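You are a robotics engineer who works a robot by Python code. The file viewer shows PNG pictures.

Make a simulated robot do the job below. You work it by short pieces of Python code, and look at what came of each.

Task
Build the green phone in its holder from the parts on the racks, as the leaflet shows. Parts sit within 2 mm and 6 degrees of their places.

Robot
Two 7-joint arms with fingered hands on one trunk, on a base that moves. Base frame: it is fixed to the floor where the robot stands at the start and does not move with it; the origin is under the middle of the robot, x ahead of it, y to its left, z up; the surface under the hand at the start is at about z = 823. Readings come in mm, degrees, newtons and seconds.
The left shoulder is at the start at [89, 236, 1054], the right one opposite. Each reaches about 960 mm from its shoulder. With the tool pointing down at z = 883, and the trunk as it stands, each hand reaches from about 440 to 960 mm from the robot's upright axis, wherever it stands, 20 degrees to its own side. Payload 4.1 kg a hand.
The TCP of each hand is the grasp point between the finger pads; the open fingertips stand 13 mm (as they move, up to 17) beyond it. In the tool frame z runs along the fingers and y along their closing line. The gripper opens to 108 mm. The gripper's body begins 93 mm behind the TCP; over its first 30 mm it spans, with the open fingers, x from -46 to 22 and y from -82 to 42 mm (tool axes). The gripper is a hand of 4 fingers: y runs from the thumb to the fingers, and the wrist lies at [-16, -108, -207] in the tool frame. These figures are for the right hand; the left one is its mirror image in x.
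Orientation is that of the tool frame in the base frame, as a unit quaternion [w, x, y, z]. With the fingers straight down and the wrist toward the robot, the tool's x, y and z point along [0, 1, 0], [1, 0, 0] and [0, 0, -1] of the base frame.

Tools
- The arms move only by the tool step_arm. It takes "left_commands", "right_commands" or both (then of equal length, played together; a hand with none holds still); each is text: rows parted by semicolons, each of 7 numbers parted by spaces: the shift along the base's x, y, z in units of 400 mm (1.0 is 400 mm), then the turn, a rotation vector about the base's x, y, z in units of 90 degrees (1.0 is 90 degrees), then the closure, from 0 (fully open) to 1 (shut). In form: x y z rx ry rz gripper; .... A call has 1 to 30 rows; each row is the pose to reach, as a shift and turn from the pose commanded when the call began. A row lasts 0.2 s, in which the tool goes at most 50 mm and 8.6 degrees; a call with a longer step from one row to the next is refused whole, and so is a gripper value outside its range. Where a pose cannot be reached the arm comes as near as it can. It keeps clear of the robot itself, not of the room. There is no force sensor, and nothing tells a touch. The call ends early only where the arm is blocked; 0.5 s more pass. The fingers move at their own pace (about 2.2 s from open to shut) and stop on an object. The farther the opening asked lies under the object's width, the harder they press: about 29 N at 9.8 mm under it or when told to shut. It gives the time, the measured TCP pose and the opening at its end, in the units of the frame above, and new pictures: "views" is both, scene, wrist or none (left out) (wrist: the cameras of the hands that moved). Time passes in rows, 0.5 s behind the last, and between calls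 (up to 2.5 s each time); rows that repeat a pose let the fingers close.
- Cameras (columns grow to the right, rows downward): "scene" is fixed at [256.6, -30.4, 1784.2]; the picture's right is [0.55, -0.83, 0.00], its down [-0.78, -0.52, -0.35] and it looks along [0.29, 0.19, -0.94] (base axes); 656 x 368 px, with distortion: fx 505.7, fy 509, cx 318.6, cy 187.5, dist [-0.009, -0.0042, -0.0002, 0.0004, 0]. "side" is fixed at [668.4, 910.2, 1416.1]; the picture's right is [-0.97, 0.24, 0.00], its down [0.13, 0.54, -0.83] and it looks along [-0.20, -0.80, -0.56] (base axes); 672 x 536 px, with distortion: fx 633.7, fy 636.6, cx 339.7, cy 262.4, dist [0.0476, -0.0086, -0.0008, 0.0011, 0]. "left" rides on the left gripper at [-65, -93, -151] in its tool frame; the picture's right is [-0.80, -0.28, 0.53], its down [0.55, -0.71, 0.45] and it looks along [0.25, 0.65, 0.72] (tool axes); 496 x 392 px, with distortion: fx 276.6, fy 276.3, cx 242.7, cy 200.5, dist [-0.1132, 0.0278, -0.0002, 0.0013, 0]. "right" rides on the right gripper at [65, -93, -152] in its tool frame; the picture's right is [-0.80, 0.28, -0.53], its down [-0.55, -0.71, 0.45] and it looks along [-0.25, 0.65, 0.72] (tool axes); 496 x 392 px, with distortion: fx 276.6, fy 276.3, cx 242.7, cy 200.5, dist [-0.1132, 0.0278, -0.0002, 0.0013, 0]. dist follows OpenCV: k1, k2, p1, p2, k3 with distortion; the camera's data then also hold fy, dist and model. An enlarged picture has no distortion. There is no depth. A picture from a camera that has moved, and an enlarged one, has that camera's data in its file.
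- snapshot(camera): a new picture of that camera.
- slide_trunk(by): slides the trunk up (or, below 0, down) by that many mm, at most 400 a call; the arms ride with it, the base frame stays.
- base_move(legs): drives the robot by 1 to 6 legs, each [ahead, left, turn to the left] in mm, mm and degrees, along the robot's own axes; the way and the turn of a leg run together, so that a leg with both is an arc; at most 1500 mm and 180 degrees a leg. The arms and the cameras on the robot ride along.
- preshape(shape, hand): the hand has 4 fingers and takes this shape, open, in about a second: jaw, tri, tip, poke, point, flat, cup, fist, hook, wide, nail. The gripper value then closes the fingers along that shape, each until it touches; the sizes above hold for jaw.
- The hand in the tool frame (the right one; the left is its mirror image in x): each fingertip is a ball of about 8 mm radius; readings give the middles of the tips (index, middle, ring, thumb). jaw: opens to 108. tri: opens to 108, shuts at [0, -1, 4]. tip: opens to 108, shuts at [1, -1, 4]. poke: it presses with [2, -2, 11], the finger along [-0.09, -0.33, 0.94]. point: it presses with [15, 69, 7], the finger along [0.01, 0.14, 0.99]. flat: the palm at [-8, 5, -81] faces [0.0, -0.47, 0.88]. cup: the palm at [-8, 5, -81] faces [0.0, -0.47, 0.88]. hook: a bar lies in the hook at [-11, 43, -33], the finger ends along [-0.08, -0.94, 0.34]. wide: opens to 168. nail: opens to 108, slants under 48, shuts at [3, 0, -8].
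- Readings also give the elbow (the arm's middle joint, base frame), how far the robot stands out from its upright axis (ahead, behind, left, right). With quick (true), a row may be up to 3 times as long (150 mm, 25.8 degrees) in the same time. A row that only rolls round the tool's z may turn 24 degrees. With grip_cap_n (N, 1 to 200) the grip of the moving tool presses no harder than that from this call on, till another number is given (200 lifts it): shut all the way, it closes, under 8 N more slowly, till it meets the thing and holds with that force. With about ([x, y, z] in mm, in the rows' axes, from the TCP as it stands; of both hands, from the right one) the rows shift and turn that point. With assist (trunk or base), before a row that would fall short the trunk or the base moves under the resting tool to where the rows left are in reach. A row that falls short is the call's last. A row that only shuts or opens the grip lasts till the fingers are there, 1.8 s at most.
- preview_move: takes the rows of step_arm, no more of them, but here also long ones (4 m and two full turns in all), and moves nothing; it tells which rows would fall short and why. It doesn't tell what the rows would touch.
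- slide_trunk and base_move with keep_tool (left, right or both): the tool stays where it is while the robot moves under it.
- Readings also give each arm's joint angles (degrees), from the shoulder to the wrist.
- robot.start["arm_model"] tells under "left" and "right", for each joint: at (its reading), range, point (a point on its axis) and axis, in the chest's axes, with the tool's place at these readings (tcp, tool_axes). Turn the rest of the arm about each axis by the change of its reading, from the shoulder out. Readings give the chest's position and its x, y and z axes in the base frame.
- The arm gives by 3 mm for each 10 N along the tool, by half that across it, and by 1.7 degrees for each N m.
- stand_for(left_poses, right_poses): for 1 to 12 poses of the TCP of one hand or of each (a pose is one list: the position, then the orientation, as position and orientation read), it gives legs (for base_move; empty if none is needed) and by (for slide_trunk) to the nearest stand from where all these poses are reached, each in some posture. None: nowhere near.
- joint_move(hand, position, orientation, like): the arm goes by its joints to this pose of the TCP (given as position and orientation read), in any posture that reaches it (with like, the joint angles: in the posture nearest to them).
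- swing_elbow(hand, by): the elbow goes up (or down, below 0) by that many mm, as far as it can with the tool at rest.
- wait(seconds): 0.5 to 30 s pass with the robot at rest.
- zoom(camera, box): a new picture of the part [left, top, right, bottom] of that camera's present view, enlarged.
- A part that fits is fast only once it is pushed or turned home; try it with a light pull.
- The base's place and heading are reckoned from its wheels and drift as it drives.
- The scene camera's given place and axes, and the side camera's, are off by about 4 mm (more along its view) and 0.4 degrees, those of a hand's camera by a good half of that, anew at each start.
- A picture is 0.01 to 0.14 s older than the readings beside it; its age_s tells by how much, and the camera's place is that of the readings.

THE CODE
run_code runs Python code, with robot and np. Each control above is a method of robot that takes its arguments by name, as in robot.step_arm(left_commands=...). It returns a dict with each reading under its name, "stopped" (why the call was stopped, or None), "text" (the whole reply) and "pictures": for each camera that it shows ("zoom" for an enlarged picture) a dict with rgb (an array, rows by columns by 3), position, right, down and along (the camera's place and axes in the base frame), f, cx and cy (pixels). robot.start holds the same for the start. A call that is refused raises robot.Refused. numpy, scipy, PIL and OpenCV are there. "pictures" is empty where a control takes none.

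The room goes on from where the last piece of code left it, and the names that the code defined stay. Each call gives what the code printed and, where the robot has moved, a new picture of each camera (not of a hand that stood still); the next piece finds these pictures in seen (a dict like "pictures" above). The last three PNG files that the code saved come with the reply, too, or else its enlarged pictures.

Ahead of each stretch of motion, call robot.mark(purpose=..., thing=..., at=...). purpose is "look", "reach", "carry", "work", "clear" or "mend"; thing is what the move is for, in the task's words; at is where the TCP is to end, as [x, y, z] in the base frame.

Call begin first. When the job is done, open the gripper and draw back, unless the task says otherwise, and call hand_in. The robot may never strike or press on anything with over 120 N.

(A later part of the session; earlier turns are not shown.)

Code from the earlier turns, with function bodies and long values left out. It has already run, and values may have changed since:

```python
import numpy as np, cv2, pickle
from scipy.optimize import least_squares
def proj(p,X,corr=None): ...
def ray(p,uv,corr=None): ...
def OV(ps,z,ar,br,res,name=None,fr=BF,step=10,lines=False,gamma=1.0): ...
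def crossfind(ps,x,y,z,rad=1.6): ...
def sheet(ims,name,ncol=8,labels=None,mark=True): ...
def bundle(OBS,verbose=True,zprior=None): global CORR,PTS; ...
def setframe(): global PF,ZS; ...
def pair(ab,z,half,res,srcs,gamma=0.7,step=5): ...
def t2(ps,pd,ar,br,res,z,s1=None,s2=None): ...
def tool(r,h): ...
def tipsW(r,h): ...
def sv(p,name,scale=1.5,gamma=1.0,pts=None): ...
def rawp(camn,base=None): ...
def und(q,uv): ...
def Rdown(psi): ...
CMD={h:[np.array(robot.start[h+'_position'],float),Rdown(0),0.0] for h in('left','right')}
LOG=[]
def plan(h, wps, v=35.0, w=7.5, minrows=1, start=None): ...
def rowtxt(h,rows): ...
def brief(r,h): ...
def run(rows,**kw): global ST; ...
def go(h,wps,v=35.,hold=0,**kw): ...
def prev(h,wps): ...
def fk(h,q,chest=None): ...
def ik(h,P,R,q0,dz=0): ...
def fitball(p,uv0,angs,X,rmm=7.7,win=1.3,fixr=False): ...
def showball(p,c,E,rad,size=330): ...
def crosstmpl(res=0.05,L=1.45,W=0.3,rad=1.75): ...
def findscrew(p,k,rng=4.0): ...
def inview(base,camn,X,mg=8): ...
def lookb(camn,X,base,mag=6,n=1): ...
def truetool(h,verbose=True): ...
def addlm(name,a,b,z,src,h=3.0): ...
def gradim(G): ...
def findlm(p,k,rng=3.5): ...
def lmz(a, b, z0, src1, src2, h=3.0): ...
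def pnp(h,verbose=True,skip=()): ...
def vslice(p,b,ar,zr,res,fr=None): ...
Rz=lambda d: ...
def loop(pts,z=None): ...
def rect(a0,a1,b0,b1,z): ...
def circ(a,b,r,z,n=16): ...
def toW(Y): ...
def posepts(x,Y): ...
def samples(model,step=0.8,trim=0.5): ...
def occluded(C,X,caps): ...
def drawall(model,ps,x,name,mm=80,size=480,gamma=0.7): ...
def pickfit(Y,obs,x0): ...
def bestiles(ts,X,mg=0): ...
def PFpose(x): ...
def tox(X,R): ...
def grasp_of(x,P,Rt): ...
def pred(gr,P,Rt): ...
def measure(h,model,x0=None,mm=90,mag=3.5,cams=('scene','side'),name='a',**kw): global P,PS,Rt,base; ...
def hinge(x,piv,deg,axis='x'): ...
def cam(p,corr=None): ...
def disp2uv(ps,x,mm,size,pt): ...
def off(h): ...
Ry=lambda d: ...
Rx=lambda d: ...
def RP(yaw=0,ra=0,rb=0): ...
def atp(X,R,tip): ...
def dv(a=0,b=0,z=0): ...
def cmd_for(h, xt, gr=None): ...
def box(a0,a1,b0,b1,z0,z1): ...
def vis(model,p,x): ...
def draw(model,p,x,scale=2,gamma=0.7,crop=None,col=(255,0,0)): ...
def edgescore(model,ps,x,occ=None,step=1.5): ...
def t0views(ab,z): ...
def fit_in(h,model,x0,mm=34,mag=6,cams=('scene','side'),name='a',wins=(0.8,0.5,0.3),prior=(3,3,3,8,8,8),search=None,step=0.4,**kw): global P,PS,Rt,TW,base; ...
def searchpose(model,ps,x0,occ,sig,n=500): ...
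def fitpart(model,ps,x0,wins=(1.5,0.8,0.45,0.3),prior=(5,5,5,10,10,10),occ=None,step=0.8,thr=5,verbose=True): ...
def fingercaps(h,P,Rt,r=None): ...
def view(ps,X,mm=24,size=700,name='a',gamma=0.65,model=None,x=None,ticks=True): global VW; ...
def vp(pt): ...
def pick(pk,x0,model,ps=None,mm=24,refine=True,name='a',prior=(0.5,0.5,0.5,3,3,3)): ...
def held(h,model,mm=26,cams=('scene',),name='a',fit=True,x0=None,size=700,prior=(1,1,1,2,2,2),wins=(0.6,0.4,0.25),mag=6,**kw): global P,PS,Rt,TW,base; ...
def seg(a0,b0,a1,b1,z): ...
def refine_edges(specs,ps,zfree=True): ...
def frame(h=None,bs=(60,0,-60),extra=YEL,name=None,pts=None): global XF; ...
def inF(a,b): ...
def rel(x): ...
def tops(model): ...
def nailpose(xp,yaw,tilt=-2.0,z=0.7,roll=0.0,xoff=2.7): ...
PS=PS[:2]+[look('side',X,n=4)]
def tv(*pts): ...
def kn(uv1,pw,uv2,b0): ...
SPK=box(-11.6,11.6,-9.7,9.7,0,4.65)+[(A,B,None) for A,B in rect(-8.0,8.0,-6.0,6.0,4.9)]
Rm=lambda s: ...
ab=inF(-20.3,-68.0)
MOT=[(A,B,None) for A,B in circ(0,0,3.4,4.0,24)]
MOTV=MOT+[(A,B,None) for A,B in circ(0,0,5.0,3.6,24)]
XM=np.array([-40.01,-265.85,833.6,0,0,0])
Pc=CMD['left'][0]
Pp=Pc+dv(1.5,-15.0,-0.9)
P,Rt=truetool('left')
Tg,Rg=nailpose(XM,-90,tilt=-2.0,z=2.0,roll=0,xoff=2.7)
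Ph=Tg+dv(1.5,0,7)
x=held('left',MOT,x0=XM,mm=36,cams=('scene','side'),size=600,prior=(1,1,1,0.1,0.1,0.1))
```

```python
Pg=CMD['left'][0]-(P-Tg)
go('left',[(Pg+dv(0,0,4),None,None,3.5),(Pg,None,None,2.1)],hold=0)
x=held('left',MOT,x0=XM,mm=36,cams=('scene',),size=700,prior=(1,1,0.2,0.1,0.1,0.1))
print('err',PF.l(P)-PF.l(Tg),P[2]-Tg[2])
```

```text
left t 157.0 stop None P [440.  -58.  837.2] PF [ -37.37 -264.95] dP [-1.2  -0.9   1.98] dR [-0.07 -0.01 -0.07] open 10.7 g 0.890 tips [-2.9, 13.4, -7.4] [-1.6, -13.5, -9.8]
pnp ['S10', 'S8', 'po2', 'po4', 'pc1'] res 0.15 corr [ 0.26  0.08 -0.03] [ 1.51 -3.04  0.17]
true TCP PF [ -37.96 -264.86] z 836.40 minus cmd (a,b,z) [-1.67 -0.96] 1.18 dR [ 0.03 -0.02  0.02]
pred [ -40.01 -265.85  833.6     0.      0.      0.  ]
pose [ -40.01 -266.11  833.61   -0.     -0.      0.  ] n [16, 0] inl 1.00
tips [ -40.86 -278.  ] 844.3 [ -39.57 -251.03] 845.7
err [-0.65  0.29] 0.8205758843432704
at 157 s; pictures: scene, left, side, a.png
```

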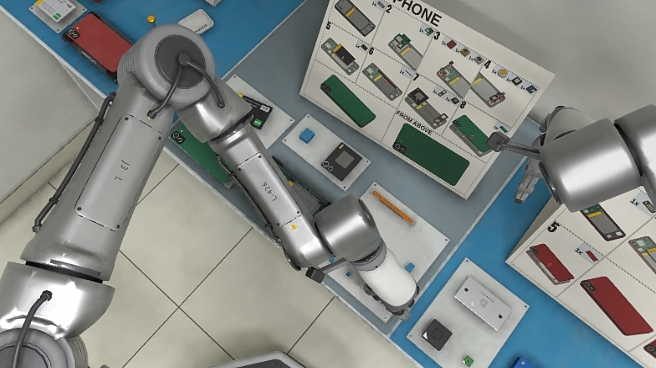

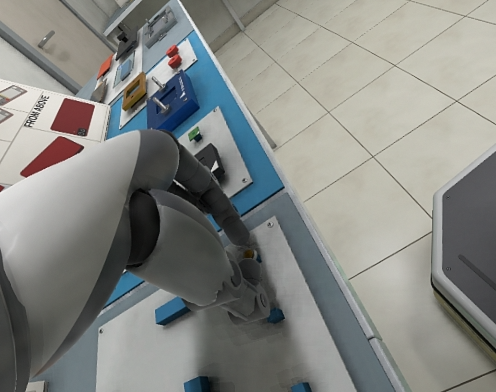

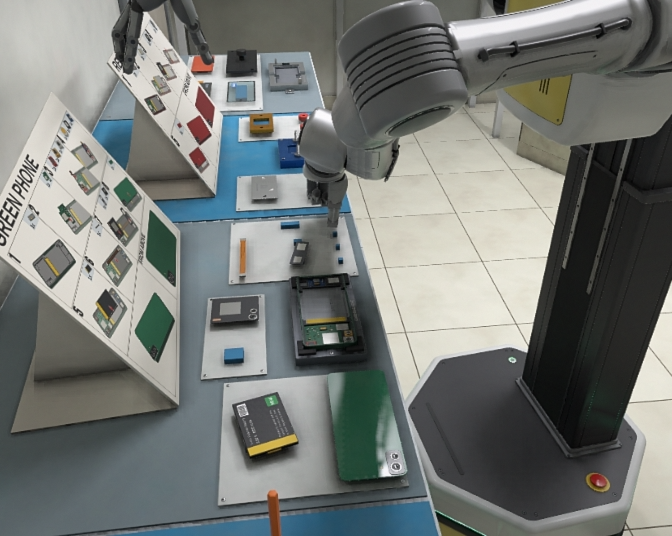

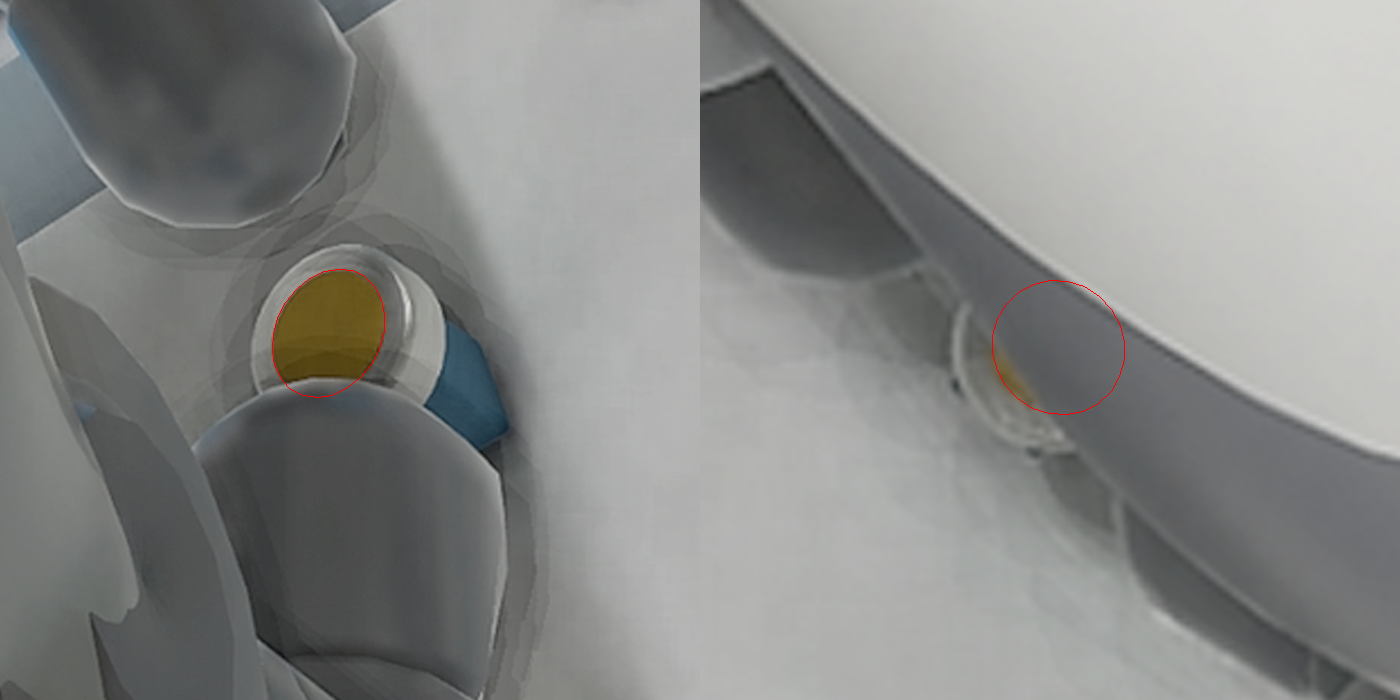

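```python
Pg=CMD['left'][0]+dv(0.5,-0.45,-1.0)
go('left',[(Pg,None,None),(None,None,None),(None,None,1.0)],hold=1,grip_cap_n=5)
x=held('left',MOT,x0=XM,mm=30,cams=('scene',),size=700,prior=(1,1,0.3,2,2,0.1),wins=(0.8,0.5,0.3))
print('err',PF.l(P)-PF.l(Tg),P[2]-Tg[2])
```

```text
left t 158.5 stop None P [440.5 -58.  835.8] PF [ -36.87 -264.89] dP [-1.13 -0.39  1.58] dR [-0.18 -0.   -0.18] open 2.2 g 1.000 tips [-2.2, 8.0, -7.6] [-2.3, -9.7, -9.5]
pnp ['S10', 'S8', 'po2', 'po4', 'pc1'] res 0.14 corr [0.28 0.05 0.02] [ 0.14 -1.11  2.46]
true TCP PF [ -37.24 -264.39] z 835.52 minus cmd (a,b,z) [-1.44 -0.04] 1.29 dR [ 0.05 -0.04  0.07]
pred [ -40.01 -265.85  833.6     0.      0.      0.  ]
pose [ -40.54 -265.53  833.56   -0.12   -0.24   -0.  ] n [3, 0] inl 0.67
tips [ -39.43 -272.13] 843.4 [ -39.55 -254.37] 844.7
err [0.07 0.76] -0.060319090613688786
at 158 s; pictures: scene, left, side, a.png
```

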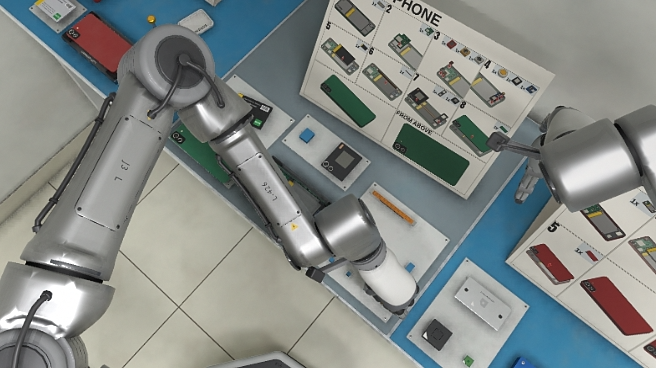

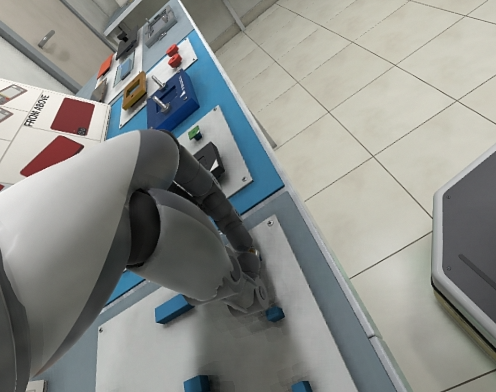

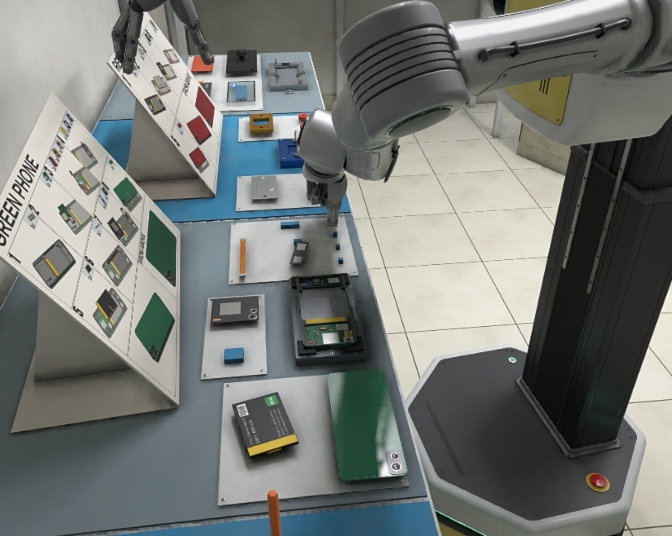

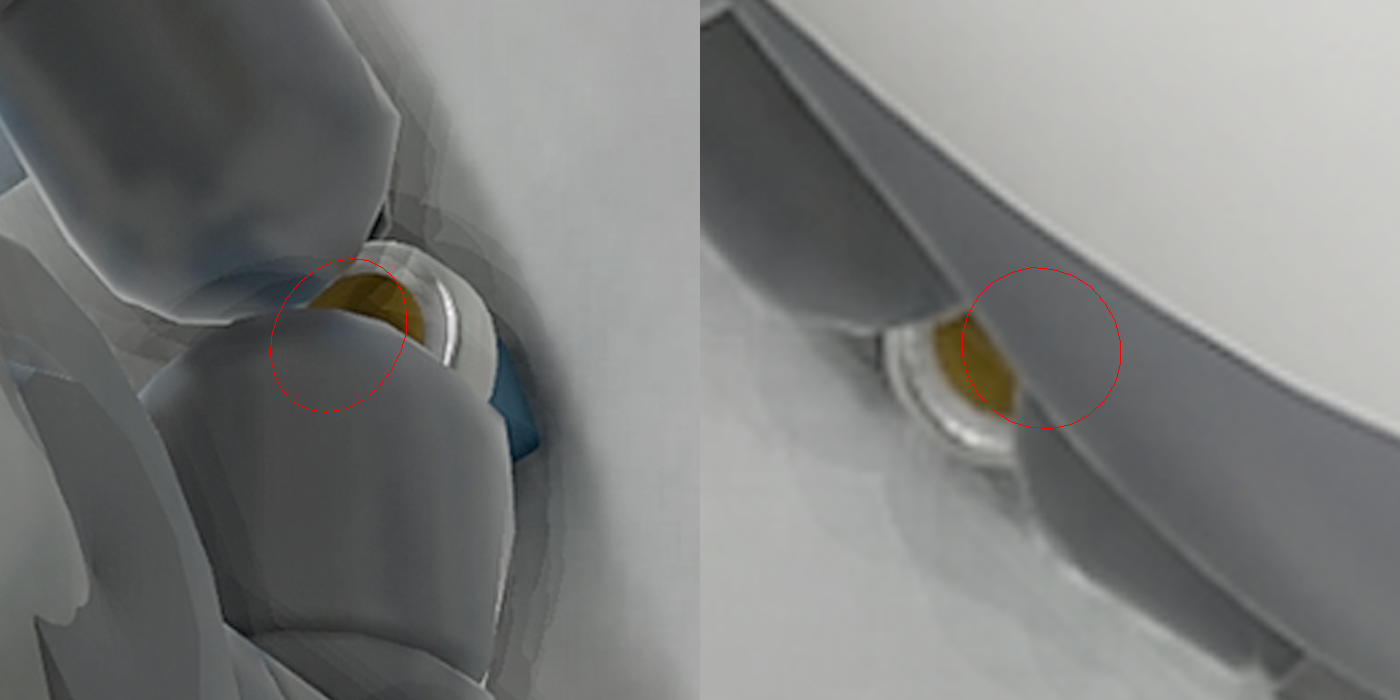

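```python
def yelpts(p,X,rad=8,thr=0.28):
    R,C=cam(p); s=p['f']/((X-C)@R[2]); k=4
    a=cv2.resize(p['rgb'].astype(np.float32),None,fx=k,fy=k,interpolation=cv2.INTER_CUBIC)
    y=(a[...,0]-a[...,2])/(a[...,0]+a[...,2]+20); c=(proj(p,X)+.5)*k-.5
    yy,xx=np.mgrid[:y.shape[0],:y.shape[1]]; near=np.hypot(xx-c[0],yy-c[1])<rad*s*k
    t=0.5*np.percentile(y[near&(y>thr)],70) if (near&(y>thr)).any() else thr
    m=((y>t)&near).astype(np.uint8); cs,_=cv2.findContours(m,cv2.RETR_EXTERNAL,cv2.CHAIN_APPROX_NONE)
    if not cs: return np.zeros((0,2))
    q=max(cs,key=cv2.contourArea)[:,0,:].astype(float)[::3]
    return (q+.5)/k-.5
def fitdisc(ps,x0,r=3.4,zt=4.0,ptilt=6):
    x0=np.array(x0,float); pts=[yelpts(p,posepts(x0,np.array([0,0,zt]))) for p in ps]
    rays=[[ray(p,uv) for uv in q] for p,q in zip(ps,pts)]
    Cs=np.array([c for rr in rays for c,d in rr]); Ds=np.array([d for rr in rays for c,d in rr])
    def raw(v):
        x=np.r_[v,0]; X,R=PFpose(x); n=R[:,2]; c=X+n*zt
        t=((c-Cs)@n)/(Ds@n); return np.linalg.norm(Cs+Ds*t[:,None]-c,axis=1)-r
    best=None
    for da in(-1,0,1):
      for db in(-1,0,1):
        v=x0[:5]+[da,db,0,0,0]
        for k in(0.5,0.2,0.1):
            def f(v):
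                e=raw(v); o=np.where(e>0,e/k,np.sign(e)*np.sqrt((e/k)**2/(1+(e/k)**2)))
                return np.r_[o,(v-x0[:5])/[3,3,3,ptilt,ptilt]*3]
            s=least_squares(f,v); v=s.x
        if best is None or s.cost<best[0]: best=(s.cost,v)
    v=best[1]; print('disc',v,'n',[len(q) for q in pts],'inl %.2f'%(np.abs(raw(v))<0.15).mean()); return np.r_[v,0]
x=fitdisc(PS,[-41,-264.5,833.6,0,0,0])
view(PS,PFpose(x)[0]+[0,0,2],mm=24,size=700,name='c',model=MOTV,x=x)
```

```text
disc [ -41.05 -264.47  833.45    0.21    1.07] n [131, 44] inl 0.54
at 158 s; pictures: c.png
```

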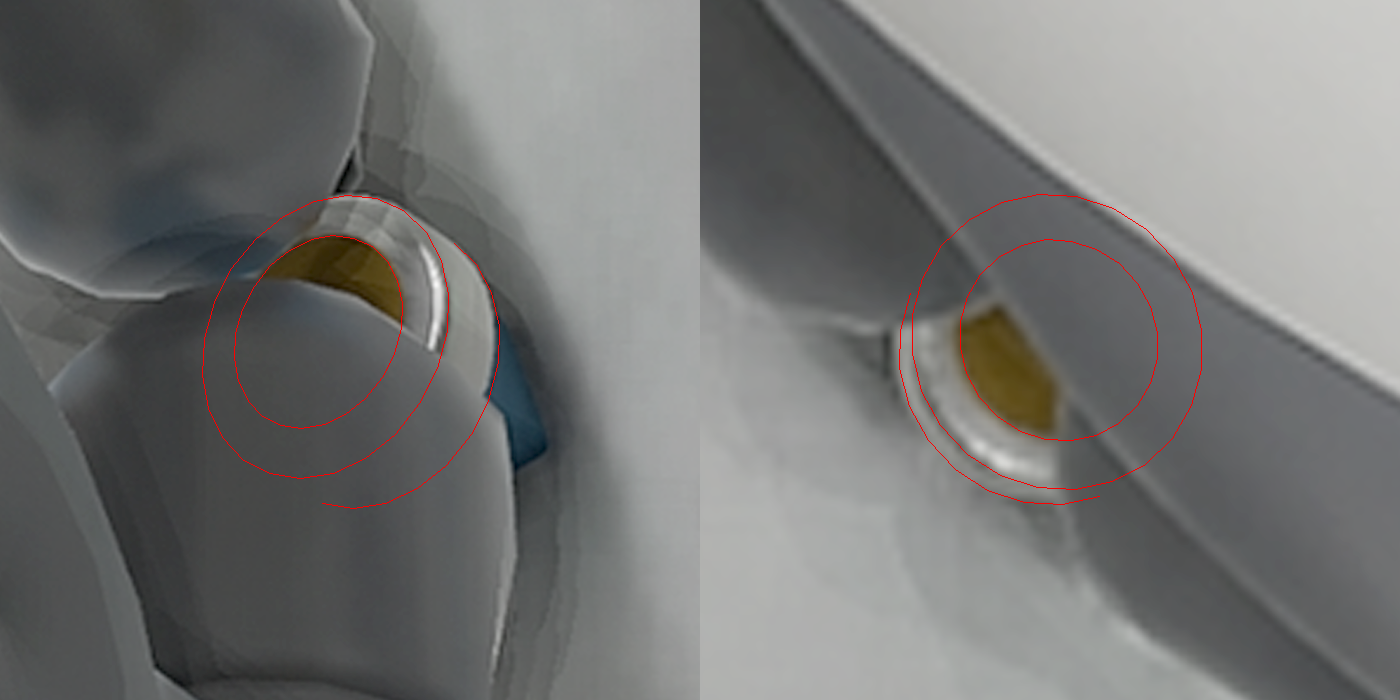

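```python
x1=x.copy()
r=robot.wait(seconds=0.7); ST=r
x=held('left',MOT,x0=x1,mm=24,cams=('scene',),size=700,fit=False)
x=fitdisc(PS,x1)
view(PS,PFpose(x)[0]+[0,0,2],mm=24,size=700,name='a',model=MOTV,x=x); print(r['left_opening'],r['clock'])
```

```text
pnp ['S10', 'S8', 'po2', 'po4', 'pc1'] res 0.17 corr [0.26 0.06 0.02] [ 0.17 -1.09  2.45]
true TCP PF [ -37.28 -264.39] z 835.50 minus cmd (a,b,z) [-1.48 -0.04] 1.28 dR [ 0.04 -0.04  0.05]
pred [ -41.05 -264.47  833.45    0.21    1.07    0.  ]
tips [ -39.47 -272.13] 843.4 [ -39.59 -254.38] 844.7
disc [ -41.12 -264.54  833.36    0.17    1.24] n [130, 44] inl 0.53
2.2 159.2
at 159 s; pictures: scene, side, a.png
```

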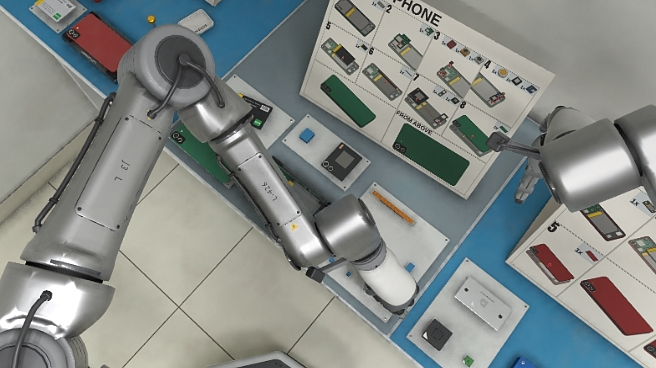

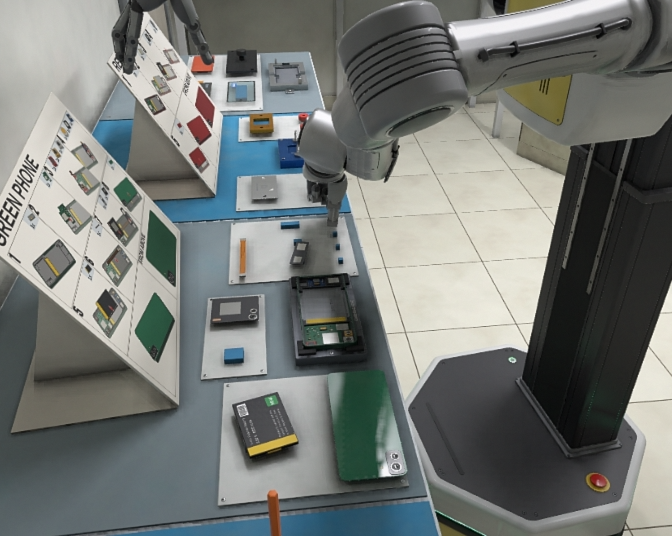

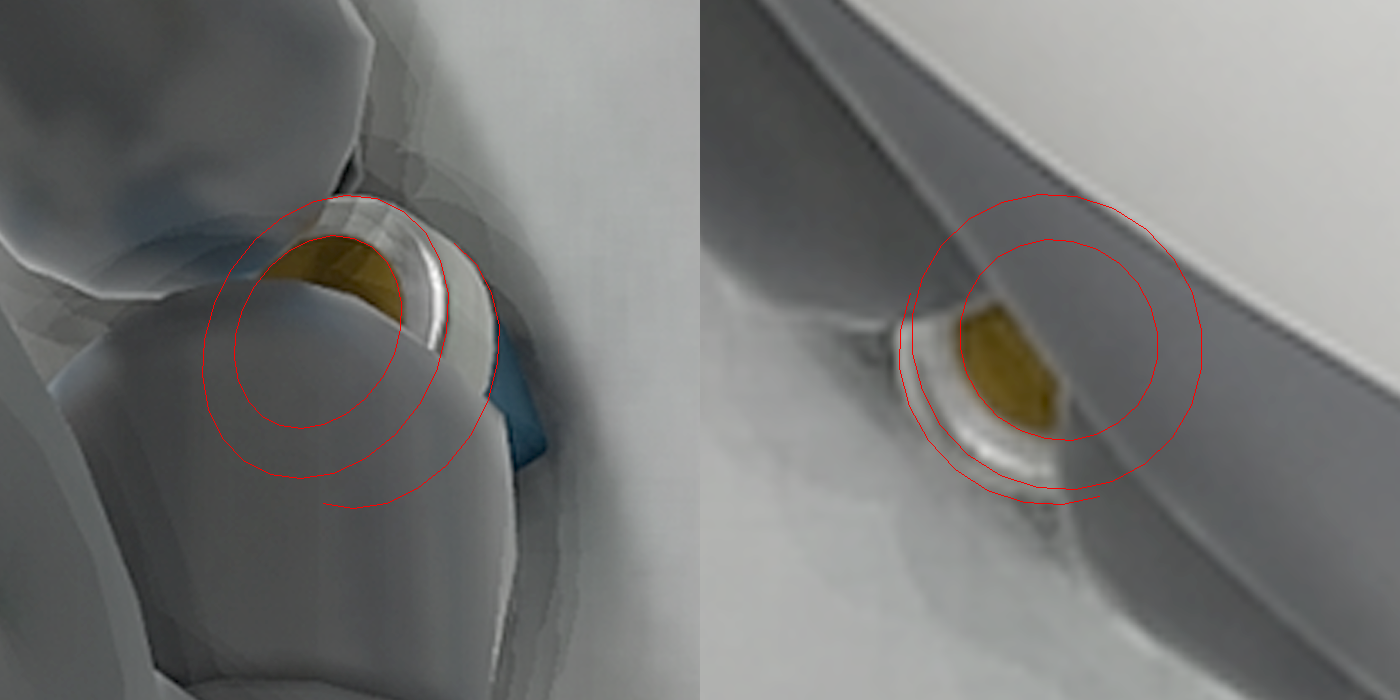

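```python
x[3:]=0
GR=grasp_of(x,P,Rt)
ab=inF(26.55,-68.0)
Pn,Rn=cmd_for('left',[ab[0],ab[1],847.0,0,0,0])
P0=CMD['left'][0]
robot.mark(purpose='carry',thing='motor',at=[float(v) for v in Pn+dv(0,0,-4)])
go('left',[(P0+dv(0,0,16),None,None,8),(P0+0.12*(Pn-P0)*[1,1,0]+dv(0,0,26),None,None,26),(Pn+dv(-4,-14,10),Rn,None,36),(Pn+dv(0,0,4),None,None,10),(Pn,None,None,3)],hold=0)
x=held('left',MOTV,mm=24,cams=('scene','side'),size=600,fit=False)
x=fitdisc(PS[:2],x+[0,0,-0.7,0,0,0],ptilt=15)
view(PS,PFpose(x)[0]+[0,0,2],mm=26,size=600,name='a',model=MOTV,x=x)
frame('left',pts=[(-25,-70),(-25,-40),(0,-79)]); print(rel(x))
```

```text
left t 162.2 stop None P [533.2 127.3 849.7] PF [ 31.62 -69.34] dP [-0.38 -0.96  1.84] dR [ 0.04 -0.13 -0.18] open 1.0 g 1.000 tips [-3.2, 9.2, -7.1] [-2.3, -9.4, -9.2]
pnp ['S10', 'S5', 'S6', 'S7', 'S9', 'ts2', 'ts4', 'tx1', 'tx2', 'tx3', 'ls1', 'ls2', 'ls3', 'ls5', 'ls6', 'po2', 'po4', 'po5'] res 0.17 corr [ 0.01  0.13 -0.02] [ 1.25 -2.05  1.04]
true TCP PF [ 30.54 -68.23] z 848.11 minus cmd (a,b,z) [-1.35  0.11] 0.25 dR [-0.07  0.02 -0.06]
pred [ 26.69 -68.38 845.97  -0.12   0.04  -0.11]
tips [ 27.33 -77.17] 855.5 [ 28.25 -58.5 ] 857.0
disc [ 26.   -69.81 845.73  -1.43  -5.97] n [160, 63] inl 0.39
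pose [ -0.1   -0.51 838.39   0.    -0.     0.05] n [549, 706, 470, 209, 200, 144] inl 0.76
[ 26.03 -69.33   7.33  -1.43  -5.97  -0.05]
at 162 s; pictures: scene, left, side, a.png
```

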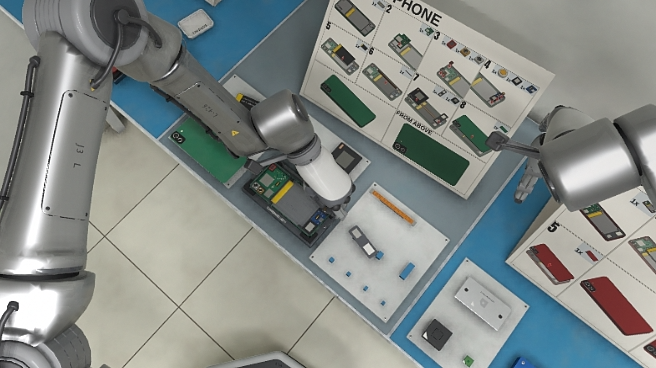

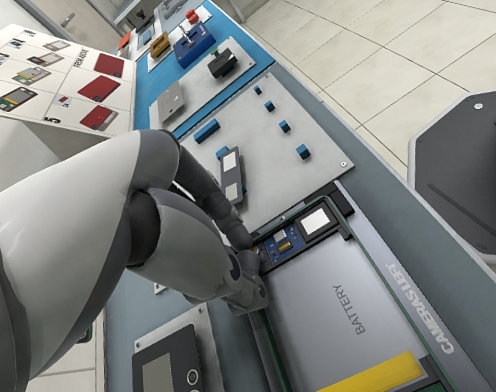

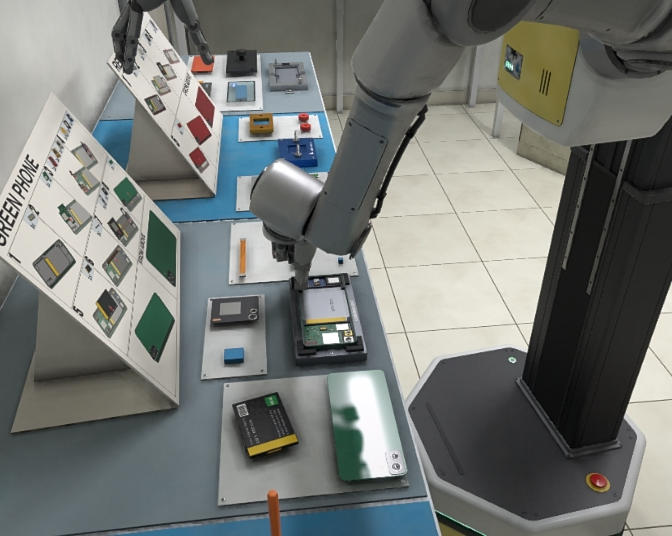

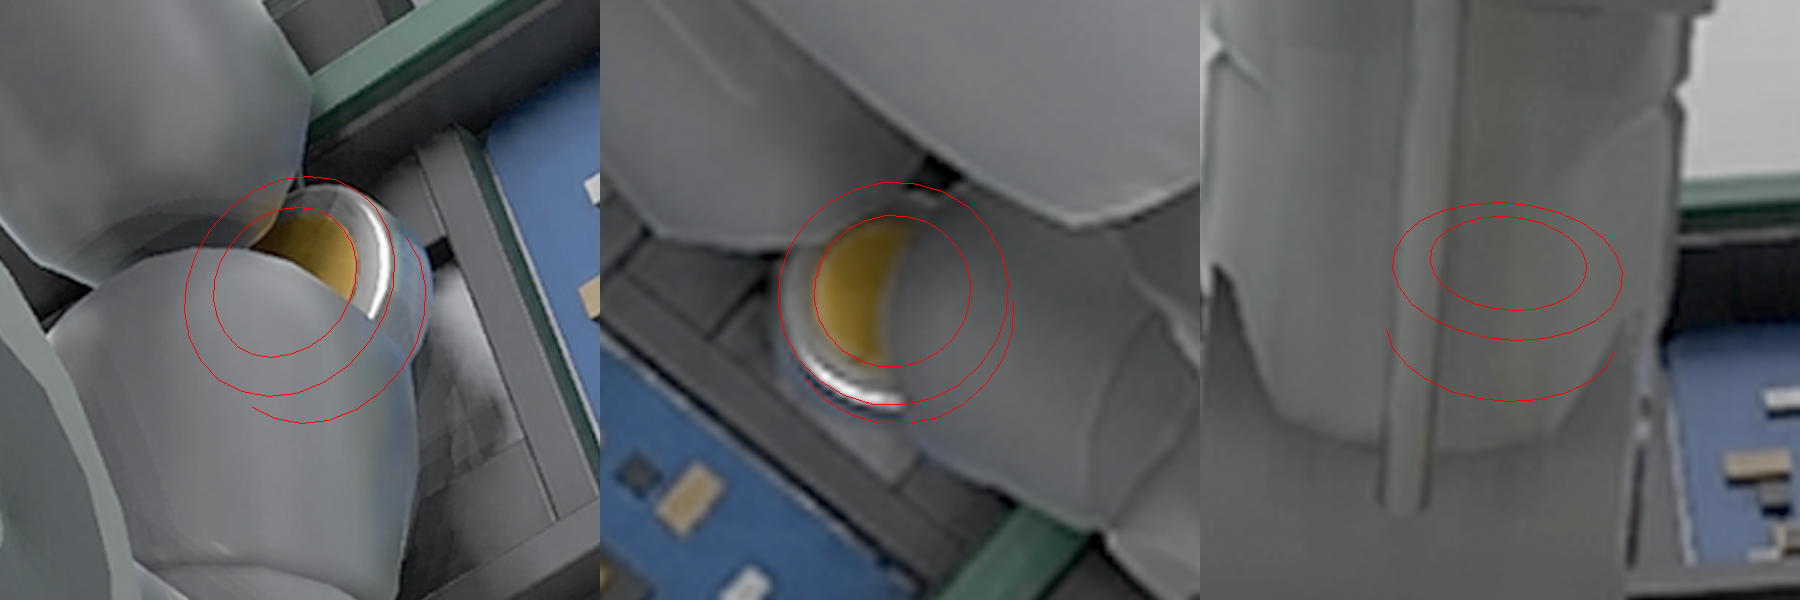

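```python
x=np.array([25.8,-69.65,845.7,0,-3,0]); GR=grasp_of(x,P,Rt)
Pc=CMD['left'][0]
go('left',[(Pc+dv(0.7,1.1,-1.2),None,None,2),(Pc+dv(0.7,1.1,-3.2),None,None,1.0)],hold=0)
x=held('left',MOTV,mm=24,cams=('scene',),size=600,fit=False)
x=fitdisc(PS[:2],x,ptilt=4)
view(PS,PFpose(x)[0]+[0,0,2],mm=22,size=800,name='a',model=MOTV,x=x)
frame('left',pts=[(-25,-70),(-25,-40),(0,-79)]); print(rel(x))
OV([PS[1]],840.6,(15,37),(-80,-56),0.03,'b',fr=PF,step=2,gamma=0.55)
```

```text
left t 163.0 stop None P [533.8 129.8 846.1] PF [ 31.9  -66.79] dP [-0.61  0.54  1.44] dR [-0.17  0.11 -0.07] open 1.0 g 1.000 tips [-3.2, 9.2, -7.1] [-2.3, -9.4, -9.2]
pnp ['S10', 'S5', 'S6', 'S9', 'ts2', 'ts4', 'tx1', 'tx2', 'tx3', 'ls1', 'ls2', 'ls3', 'ls5', 'ls6'] res 0.09 corr [0.09 0.08 0.06] [-0.13 -2.43  0.39]
true TCP PF [ 31.22 -66.64] z 844.97 minus cmd (a,b,z) [-1.36  0.6 ] 0.31 dR [-0.04 -0.02 -0.07]
pred [ 26.49 -68.06 842.56   0.03  -3.03  -0.01]
tips [ 28.01 -75.58] 852.4 [ 28.93 -56.92] 853.8
disc [ 26.49 -68.13 842.66  -1.44  -3.9 ] n [168, 62] inl 0.37
pose [ -0.11  -0.51 838.39   0.    -0.     0.05] n [545, 712, 469, 209, 203, 142] inl 0.76
[ 26.54 -67.65   4.26  -1.44  -3.9   -0.05]
at 163 s; pictures: scene, left, side, a.png, b.png
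```

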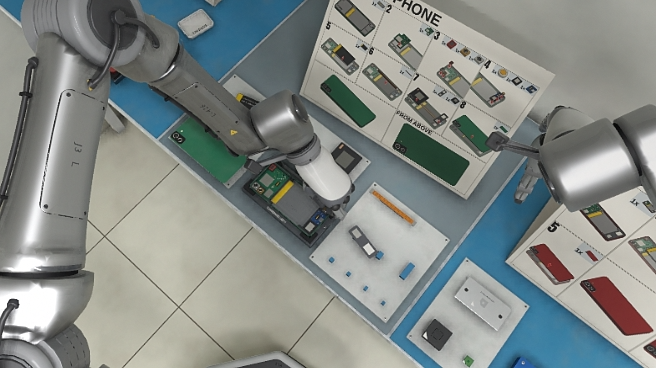

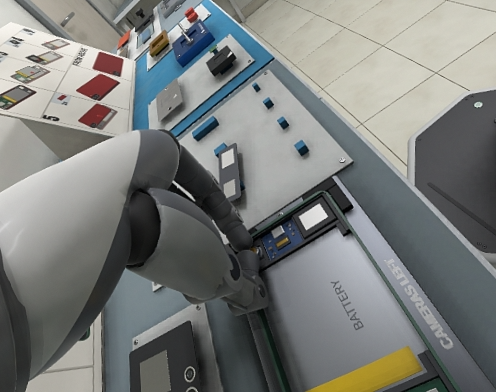

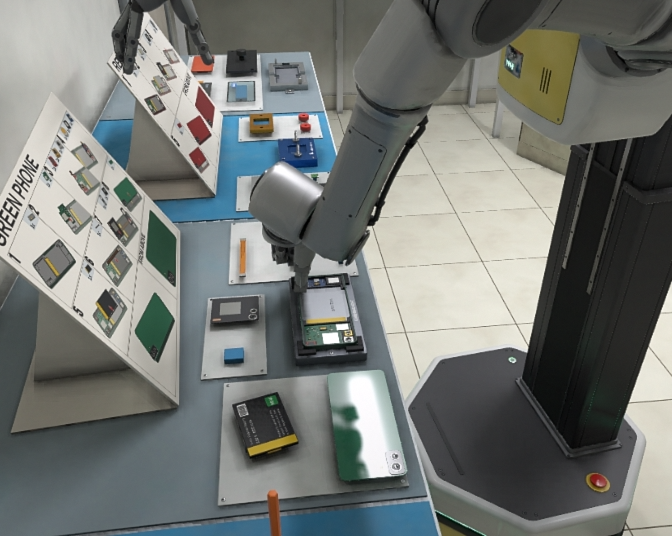

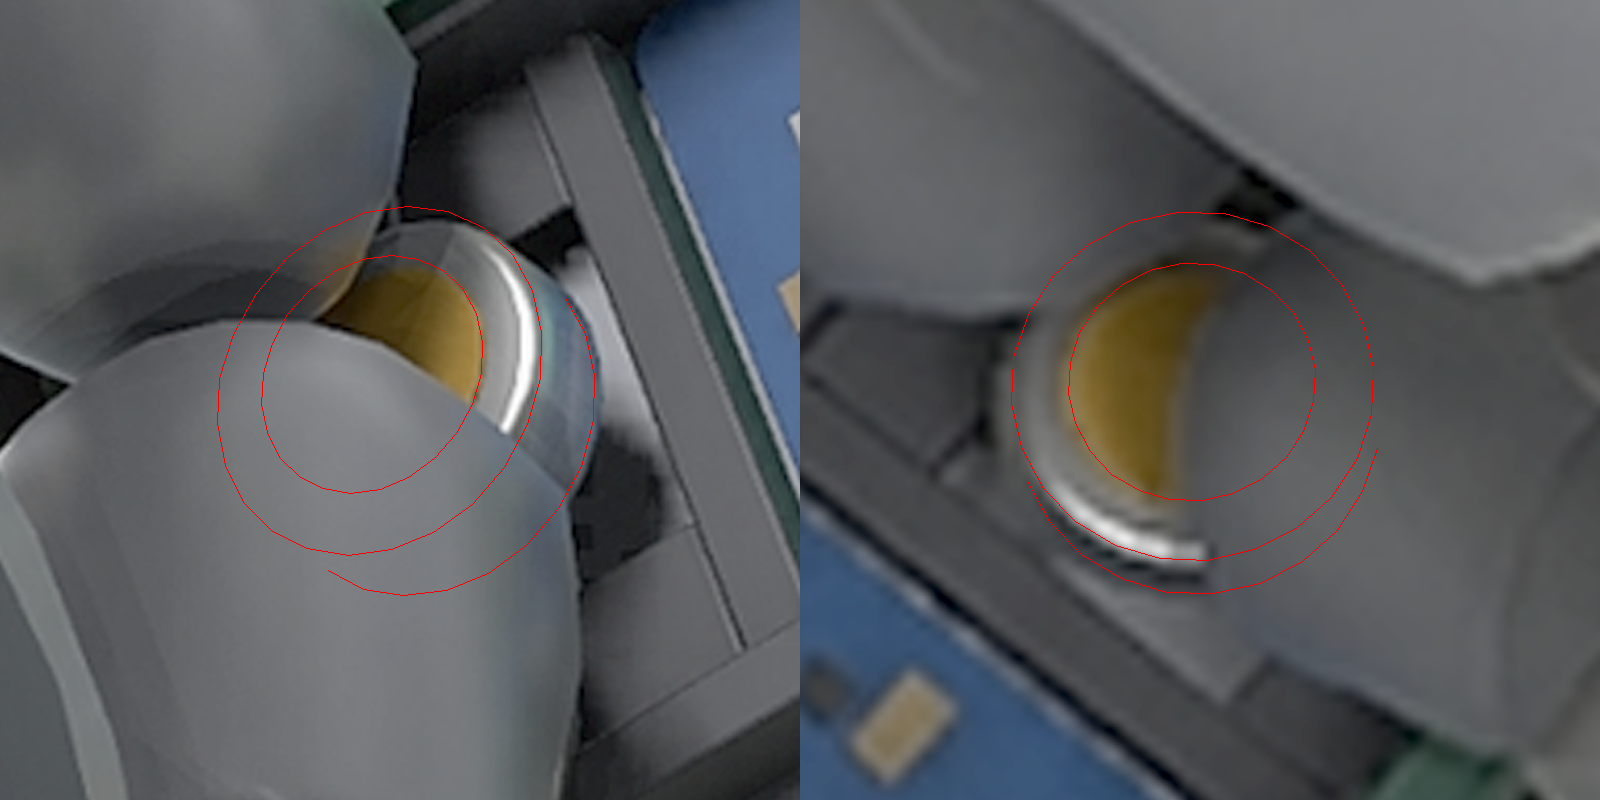

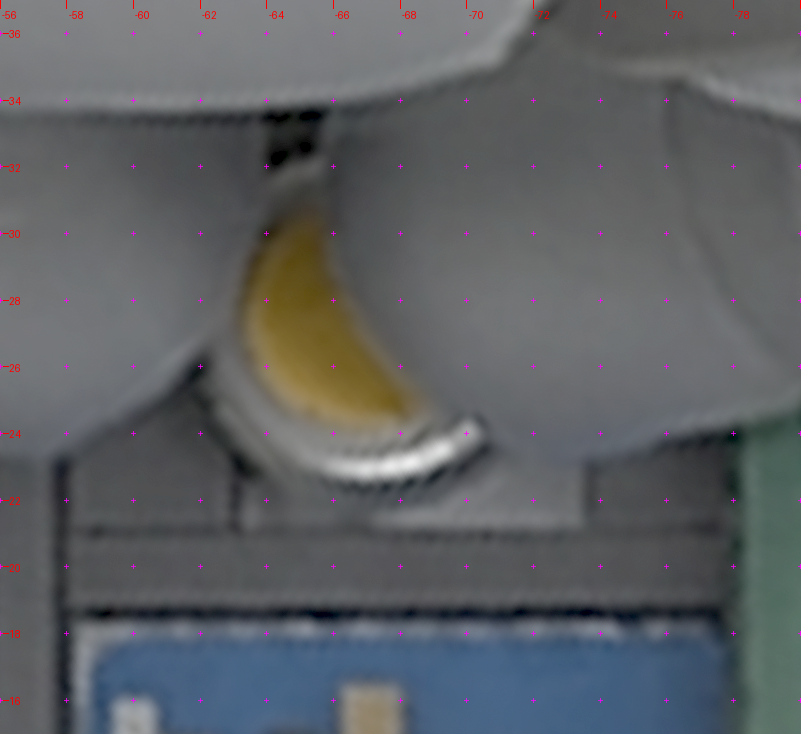

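```python
x=np.array([26.38,-68.0,842.6,0,-2,0]); GR=grasp_of(x,P,Rt)
Pc=CMD['left'][0]
go('left',[(Pc+dv(0.1,-0.3,-1.3),None,None,2)],hold=0)
x=held('left',MOTV,mm=24,cams=('scene',),size=600,fit=False)
view(PS,PFpose(x)[0]+[0,0,2],mm=22,size=800,name='a',model=MOTV,x=x)
frame('left',pts=[(-25,-70),(-25,-40),(0,-79)]); print(rel(x))
OV([PS[1]],840.6,(15,37),(-80,-56),0.03,'b',fr=PF,step=2,gamma=0.55)
```

```text
left t 163.4 stop None P [533.8 129.6 845.9] PF [ 31.93 -66.98] dP [-0.68  0.65  2.54] dR [-0.07 -0.01 -0.07] open 1.1 g 1.000 tips [-3.2, 9.2, -7.1] [-2.3, -9.4, -9.2]
pnp ['S10', 'S5', 'S6', 'S7', 'S9', 'ts2', 'ts4', 'tx1', 'tx2', 'tx3', 'ls1', 'ls2', 'ls3', 'ls5', 'ls6', 'po2', 'po4'] res 0.17 corr [0.06 0.11 0.05] [ 0.6  -2.3  -0.21]
true TCP PF [ 30.67 -66.35] z 844.76 minus cmd (a,b,z) [-2.02  1.19] 1.40 dR [-0.13  0.01 -0.06]
pred [ 25.82 -67.71 842.39  -0.09  -1.99   0.01]
tips [ 27.46 -75.28] 852.2 [ 28.37 -56.61] 853.6
pose [ -0.14  -0.54 838.39  -0.    -0.     0.03] n [540, 706, 469, 211, 203, 142] inl 0.77
[ 25.93 -67.19   3.99  -0.09  -1.99  -0.01]
at 163 s; pictures: scene, side, a.png, b.png
```

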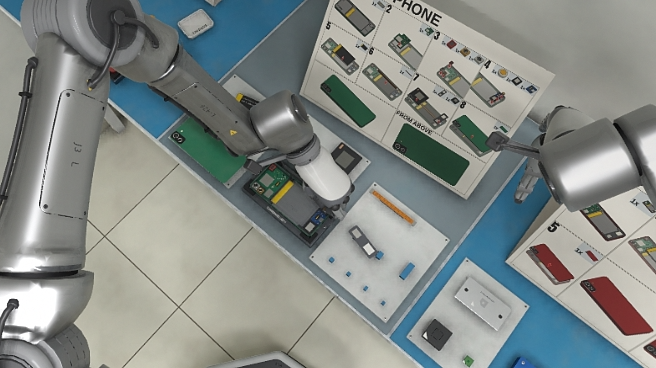

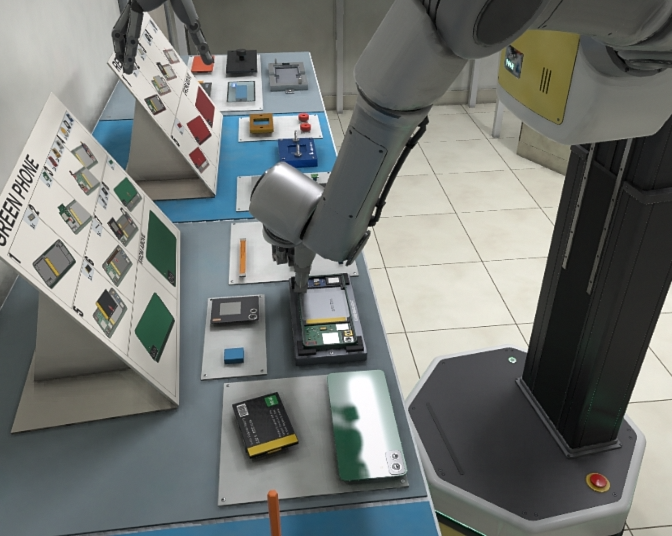

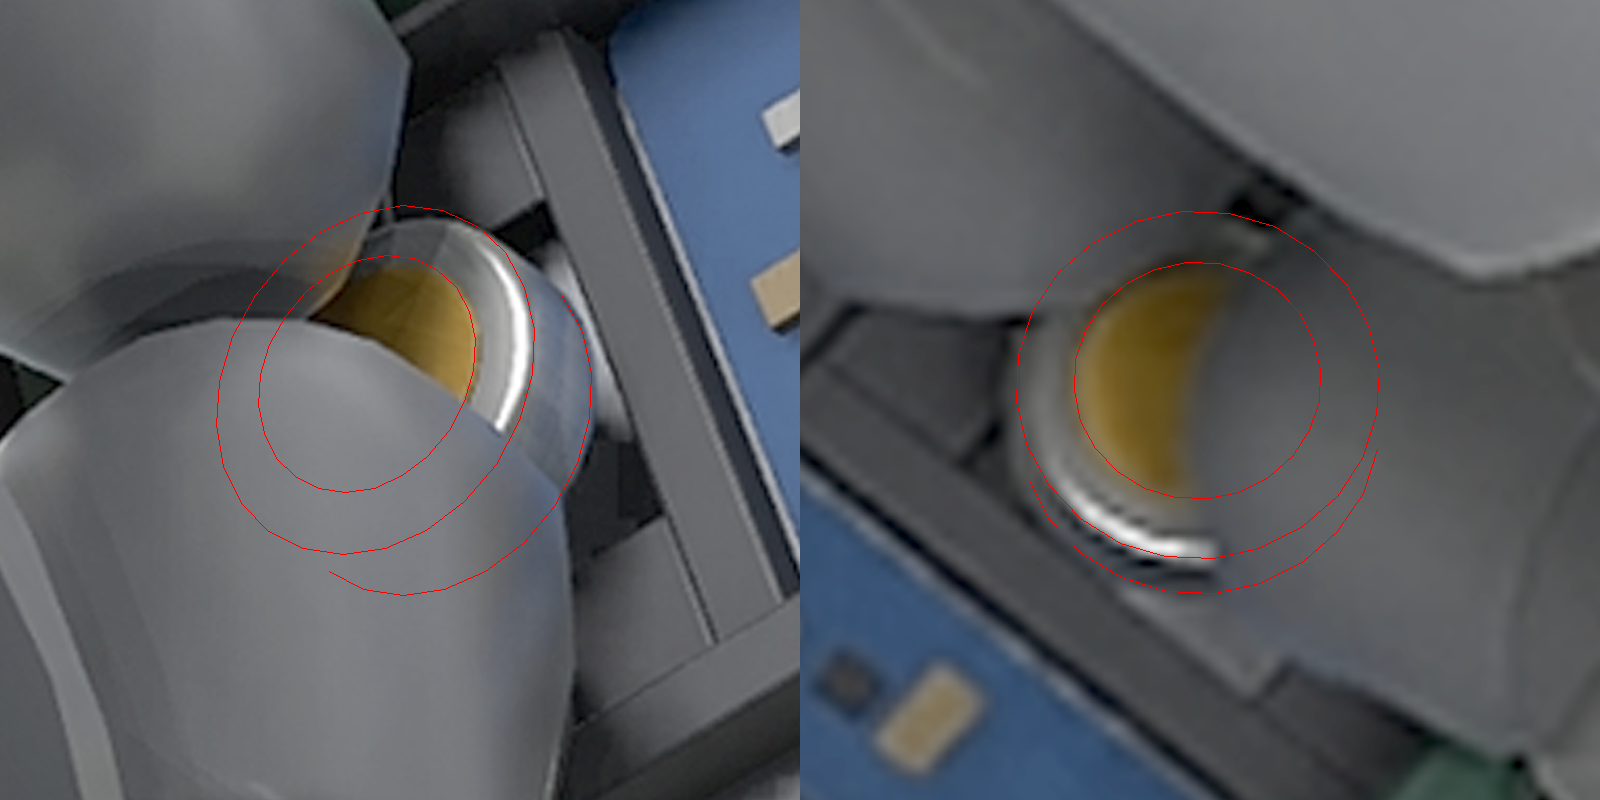

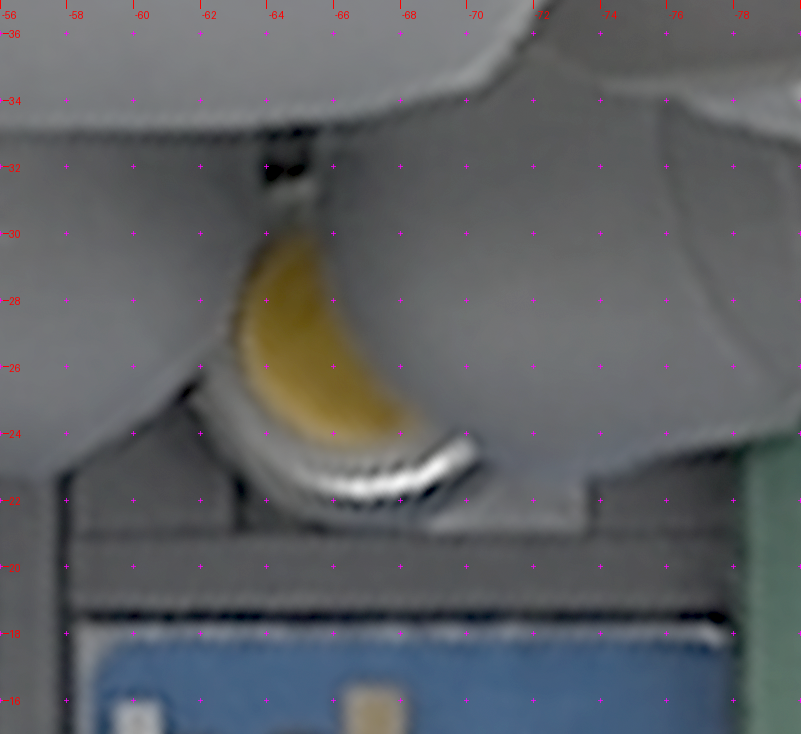

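```python
Pc=CMD['left'][0]
go('left',[(Pc+dv(0.1,-0.1,1.1),None,None,2)],hold=0)
x=held('left',MOTV,mm=24,cams=('scene',),size=600,fit=False)
view(PS,PFpose(x)[0]+[0,0,2],mm=22,size=600,name='a',model=MOTV,x=x)
frame('left',pts=[(-25,-70),(-25,-40),(0,-79)]); print(rel(x))
```

```text
left t 163.6 stop None P [533.8 129.6 845.8] PF [ 31.93 -66.98] dP [-0.76  0.76  1.34] dR [-0.06  0.11 -0.07] open 1.1 g 1.000 tips [-3.2, 9.2, -7.1] [-2.3, -9.4, -9.2]
pnp ['S10', 'S5', 'S6', 'S7', 'S9', 'ts2', 'ts4', 'tx1', 'tx2', 'tx3', 'ls1', 'ls2', 'ls3', 'ls5', 'ls6', 'po2', 'po4'] res 0.18 corr [0.05 0.12 0.06] [ 0.47 -2.26  0.09]
true TCP PF [ 30.82 -66.53] z 844.63 minus cmd (a,b,z) [-1.96  1.11] 0.17 dR [-0.15  0.03 -0.05]
pred [ 25.98 -67.9  842.26  -0.11  -1.97   0.02]
tips [ 27.61 -75.46] 852.1 [ 28.53 -56.79] 853.5
pose [ -0.11  -0.55 838.39   0.    -0.     0.04] n [541, 709, 469, 210, 203, 142] inl 0.77
[ 26.04 -67.37   3.86  -0.11  -1.97  -0.02]
at 164 s; pictures: scene, side, a.png
```

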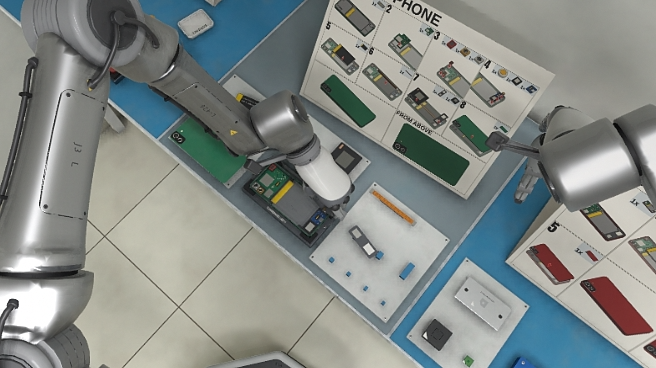

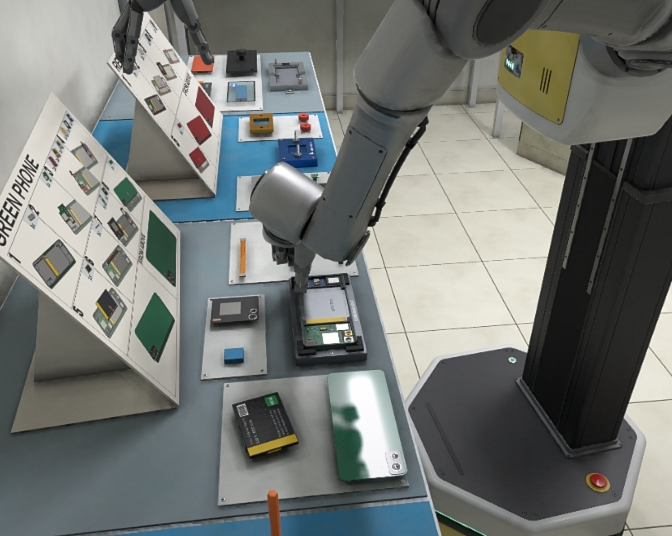

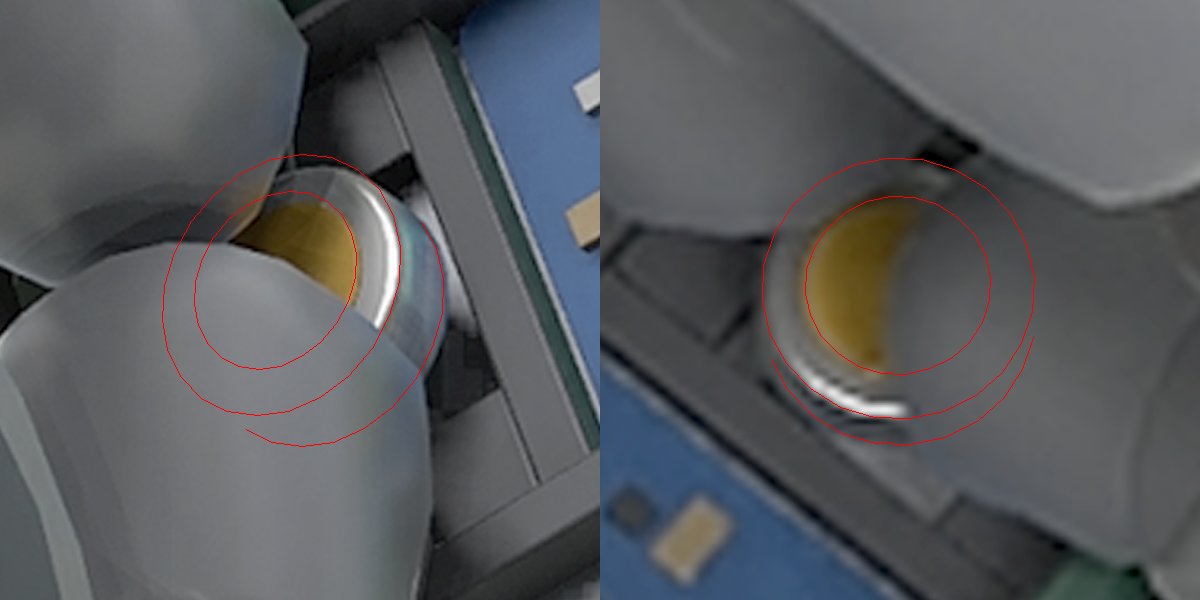

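```python
r=robot.wait(seconds=0.5); ST=r; print(r['clock'])
x=held('left',MOTV,mm=24,cams=('scene',),size=600,fit=False)
view(PS,PFpose(x)[0]+[0,0,2],mm=22,size=600,name='a',model=MOTV,x=x)
print(rel(x)); print([l['clock'] for l in LOG[-12:]])
```

```text
164.1
pnp ['S10', 'S5', 'S6', 'S7', 'S9', 'ts2', 'ts4', 'tx1', 'tx2', 'tx3', 'ls1', 'ls2', 'ls3', 'ls5', 'ls6', 'po2', 'po4'] res 0.19 corr [0.04 0.11 0.07] [ 0.42 -2.2   0.16]
true TCP PF [ 30.86 -66.59] z 844.59 minus cmd (a,b,z) [-1.93  1.05] 0.13 dR [-0.16  0.04 -0.07]
pred [ 26.01 -67.96 842.23  -0.12  -1.96  -0.  ]
tips [ 27.65 -75.51] 852.0 [ 28.57 -56.85] 853.4
[ 26.08 -67.43   3.83  -0.12  -1.96  -0.04]
[144.2, 146.5, 149.8, 150.9, 152.8, 156.1, 157.0, 158.5, 162.2, 163.0, 163.4, 163.6]
at 164 s; pictures: scene, side, a.png
```

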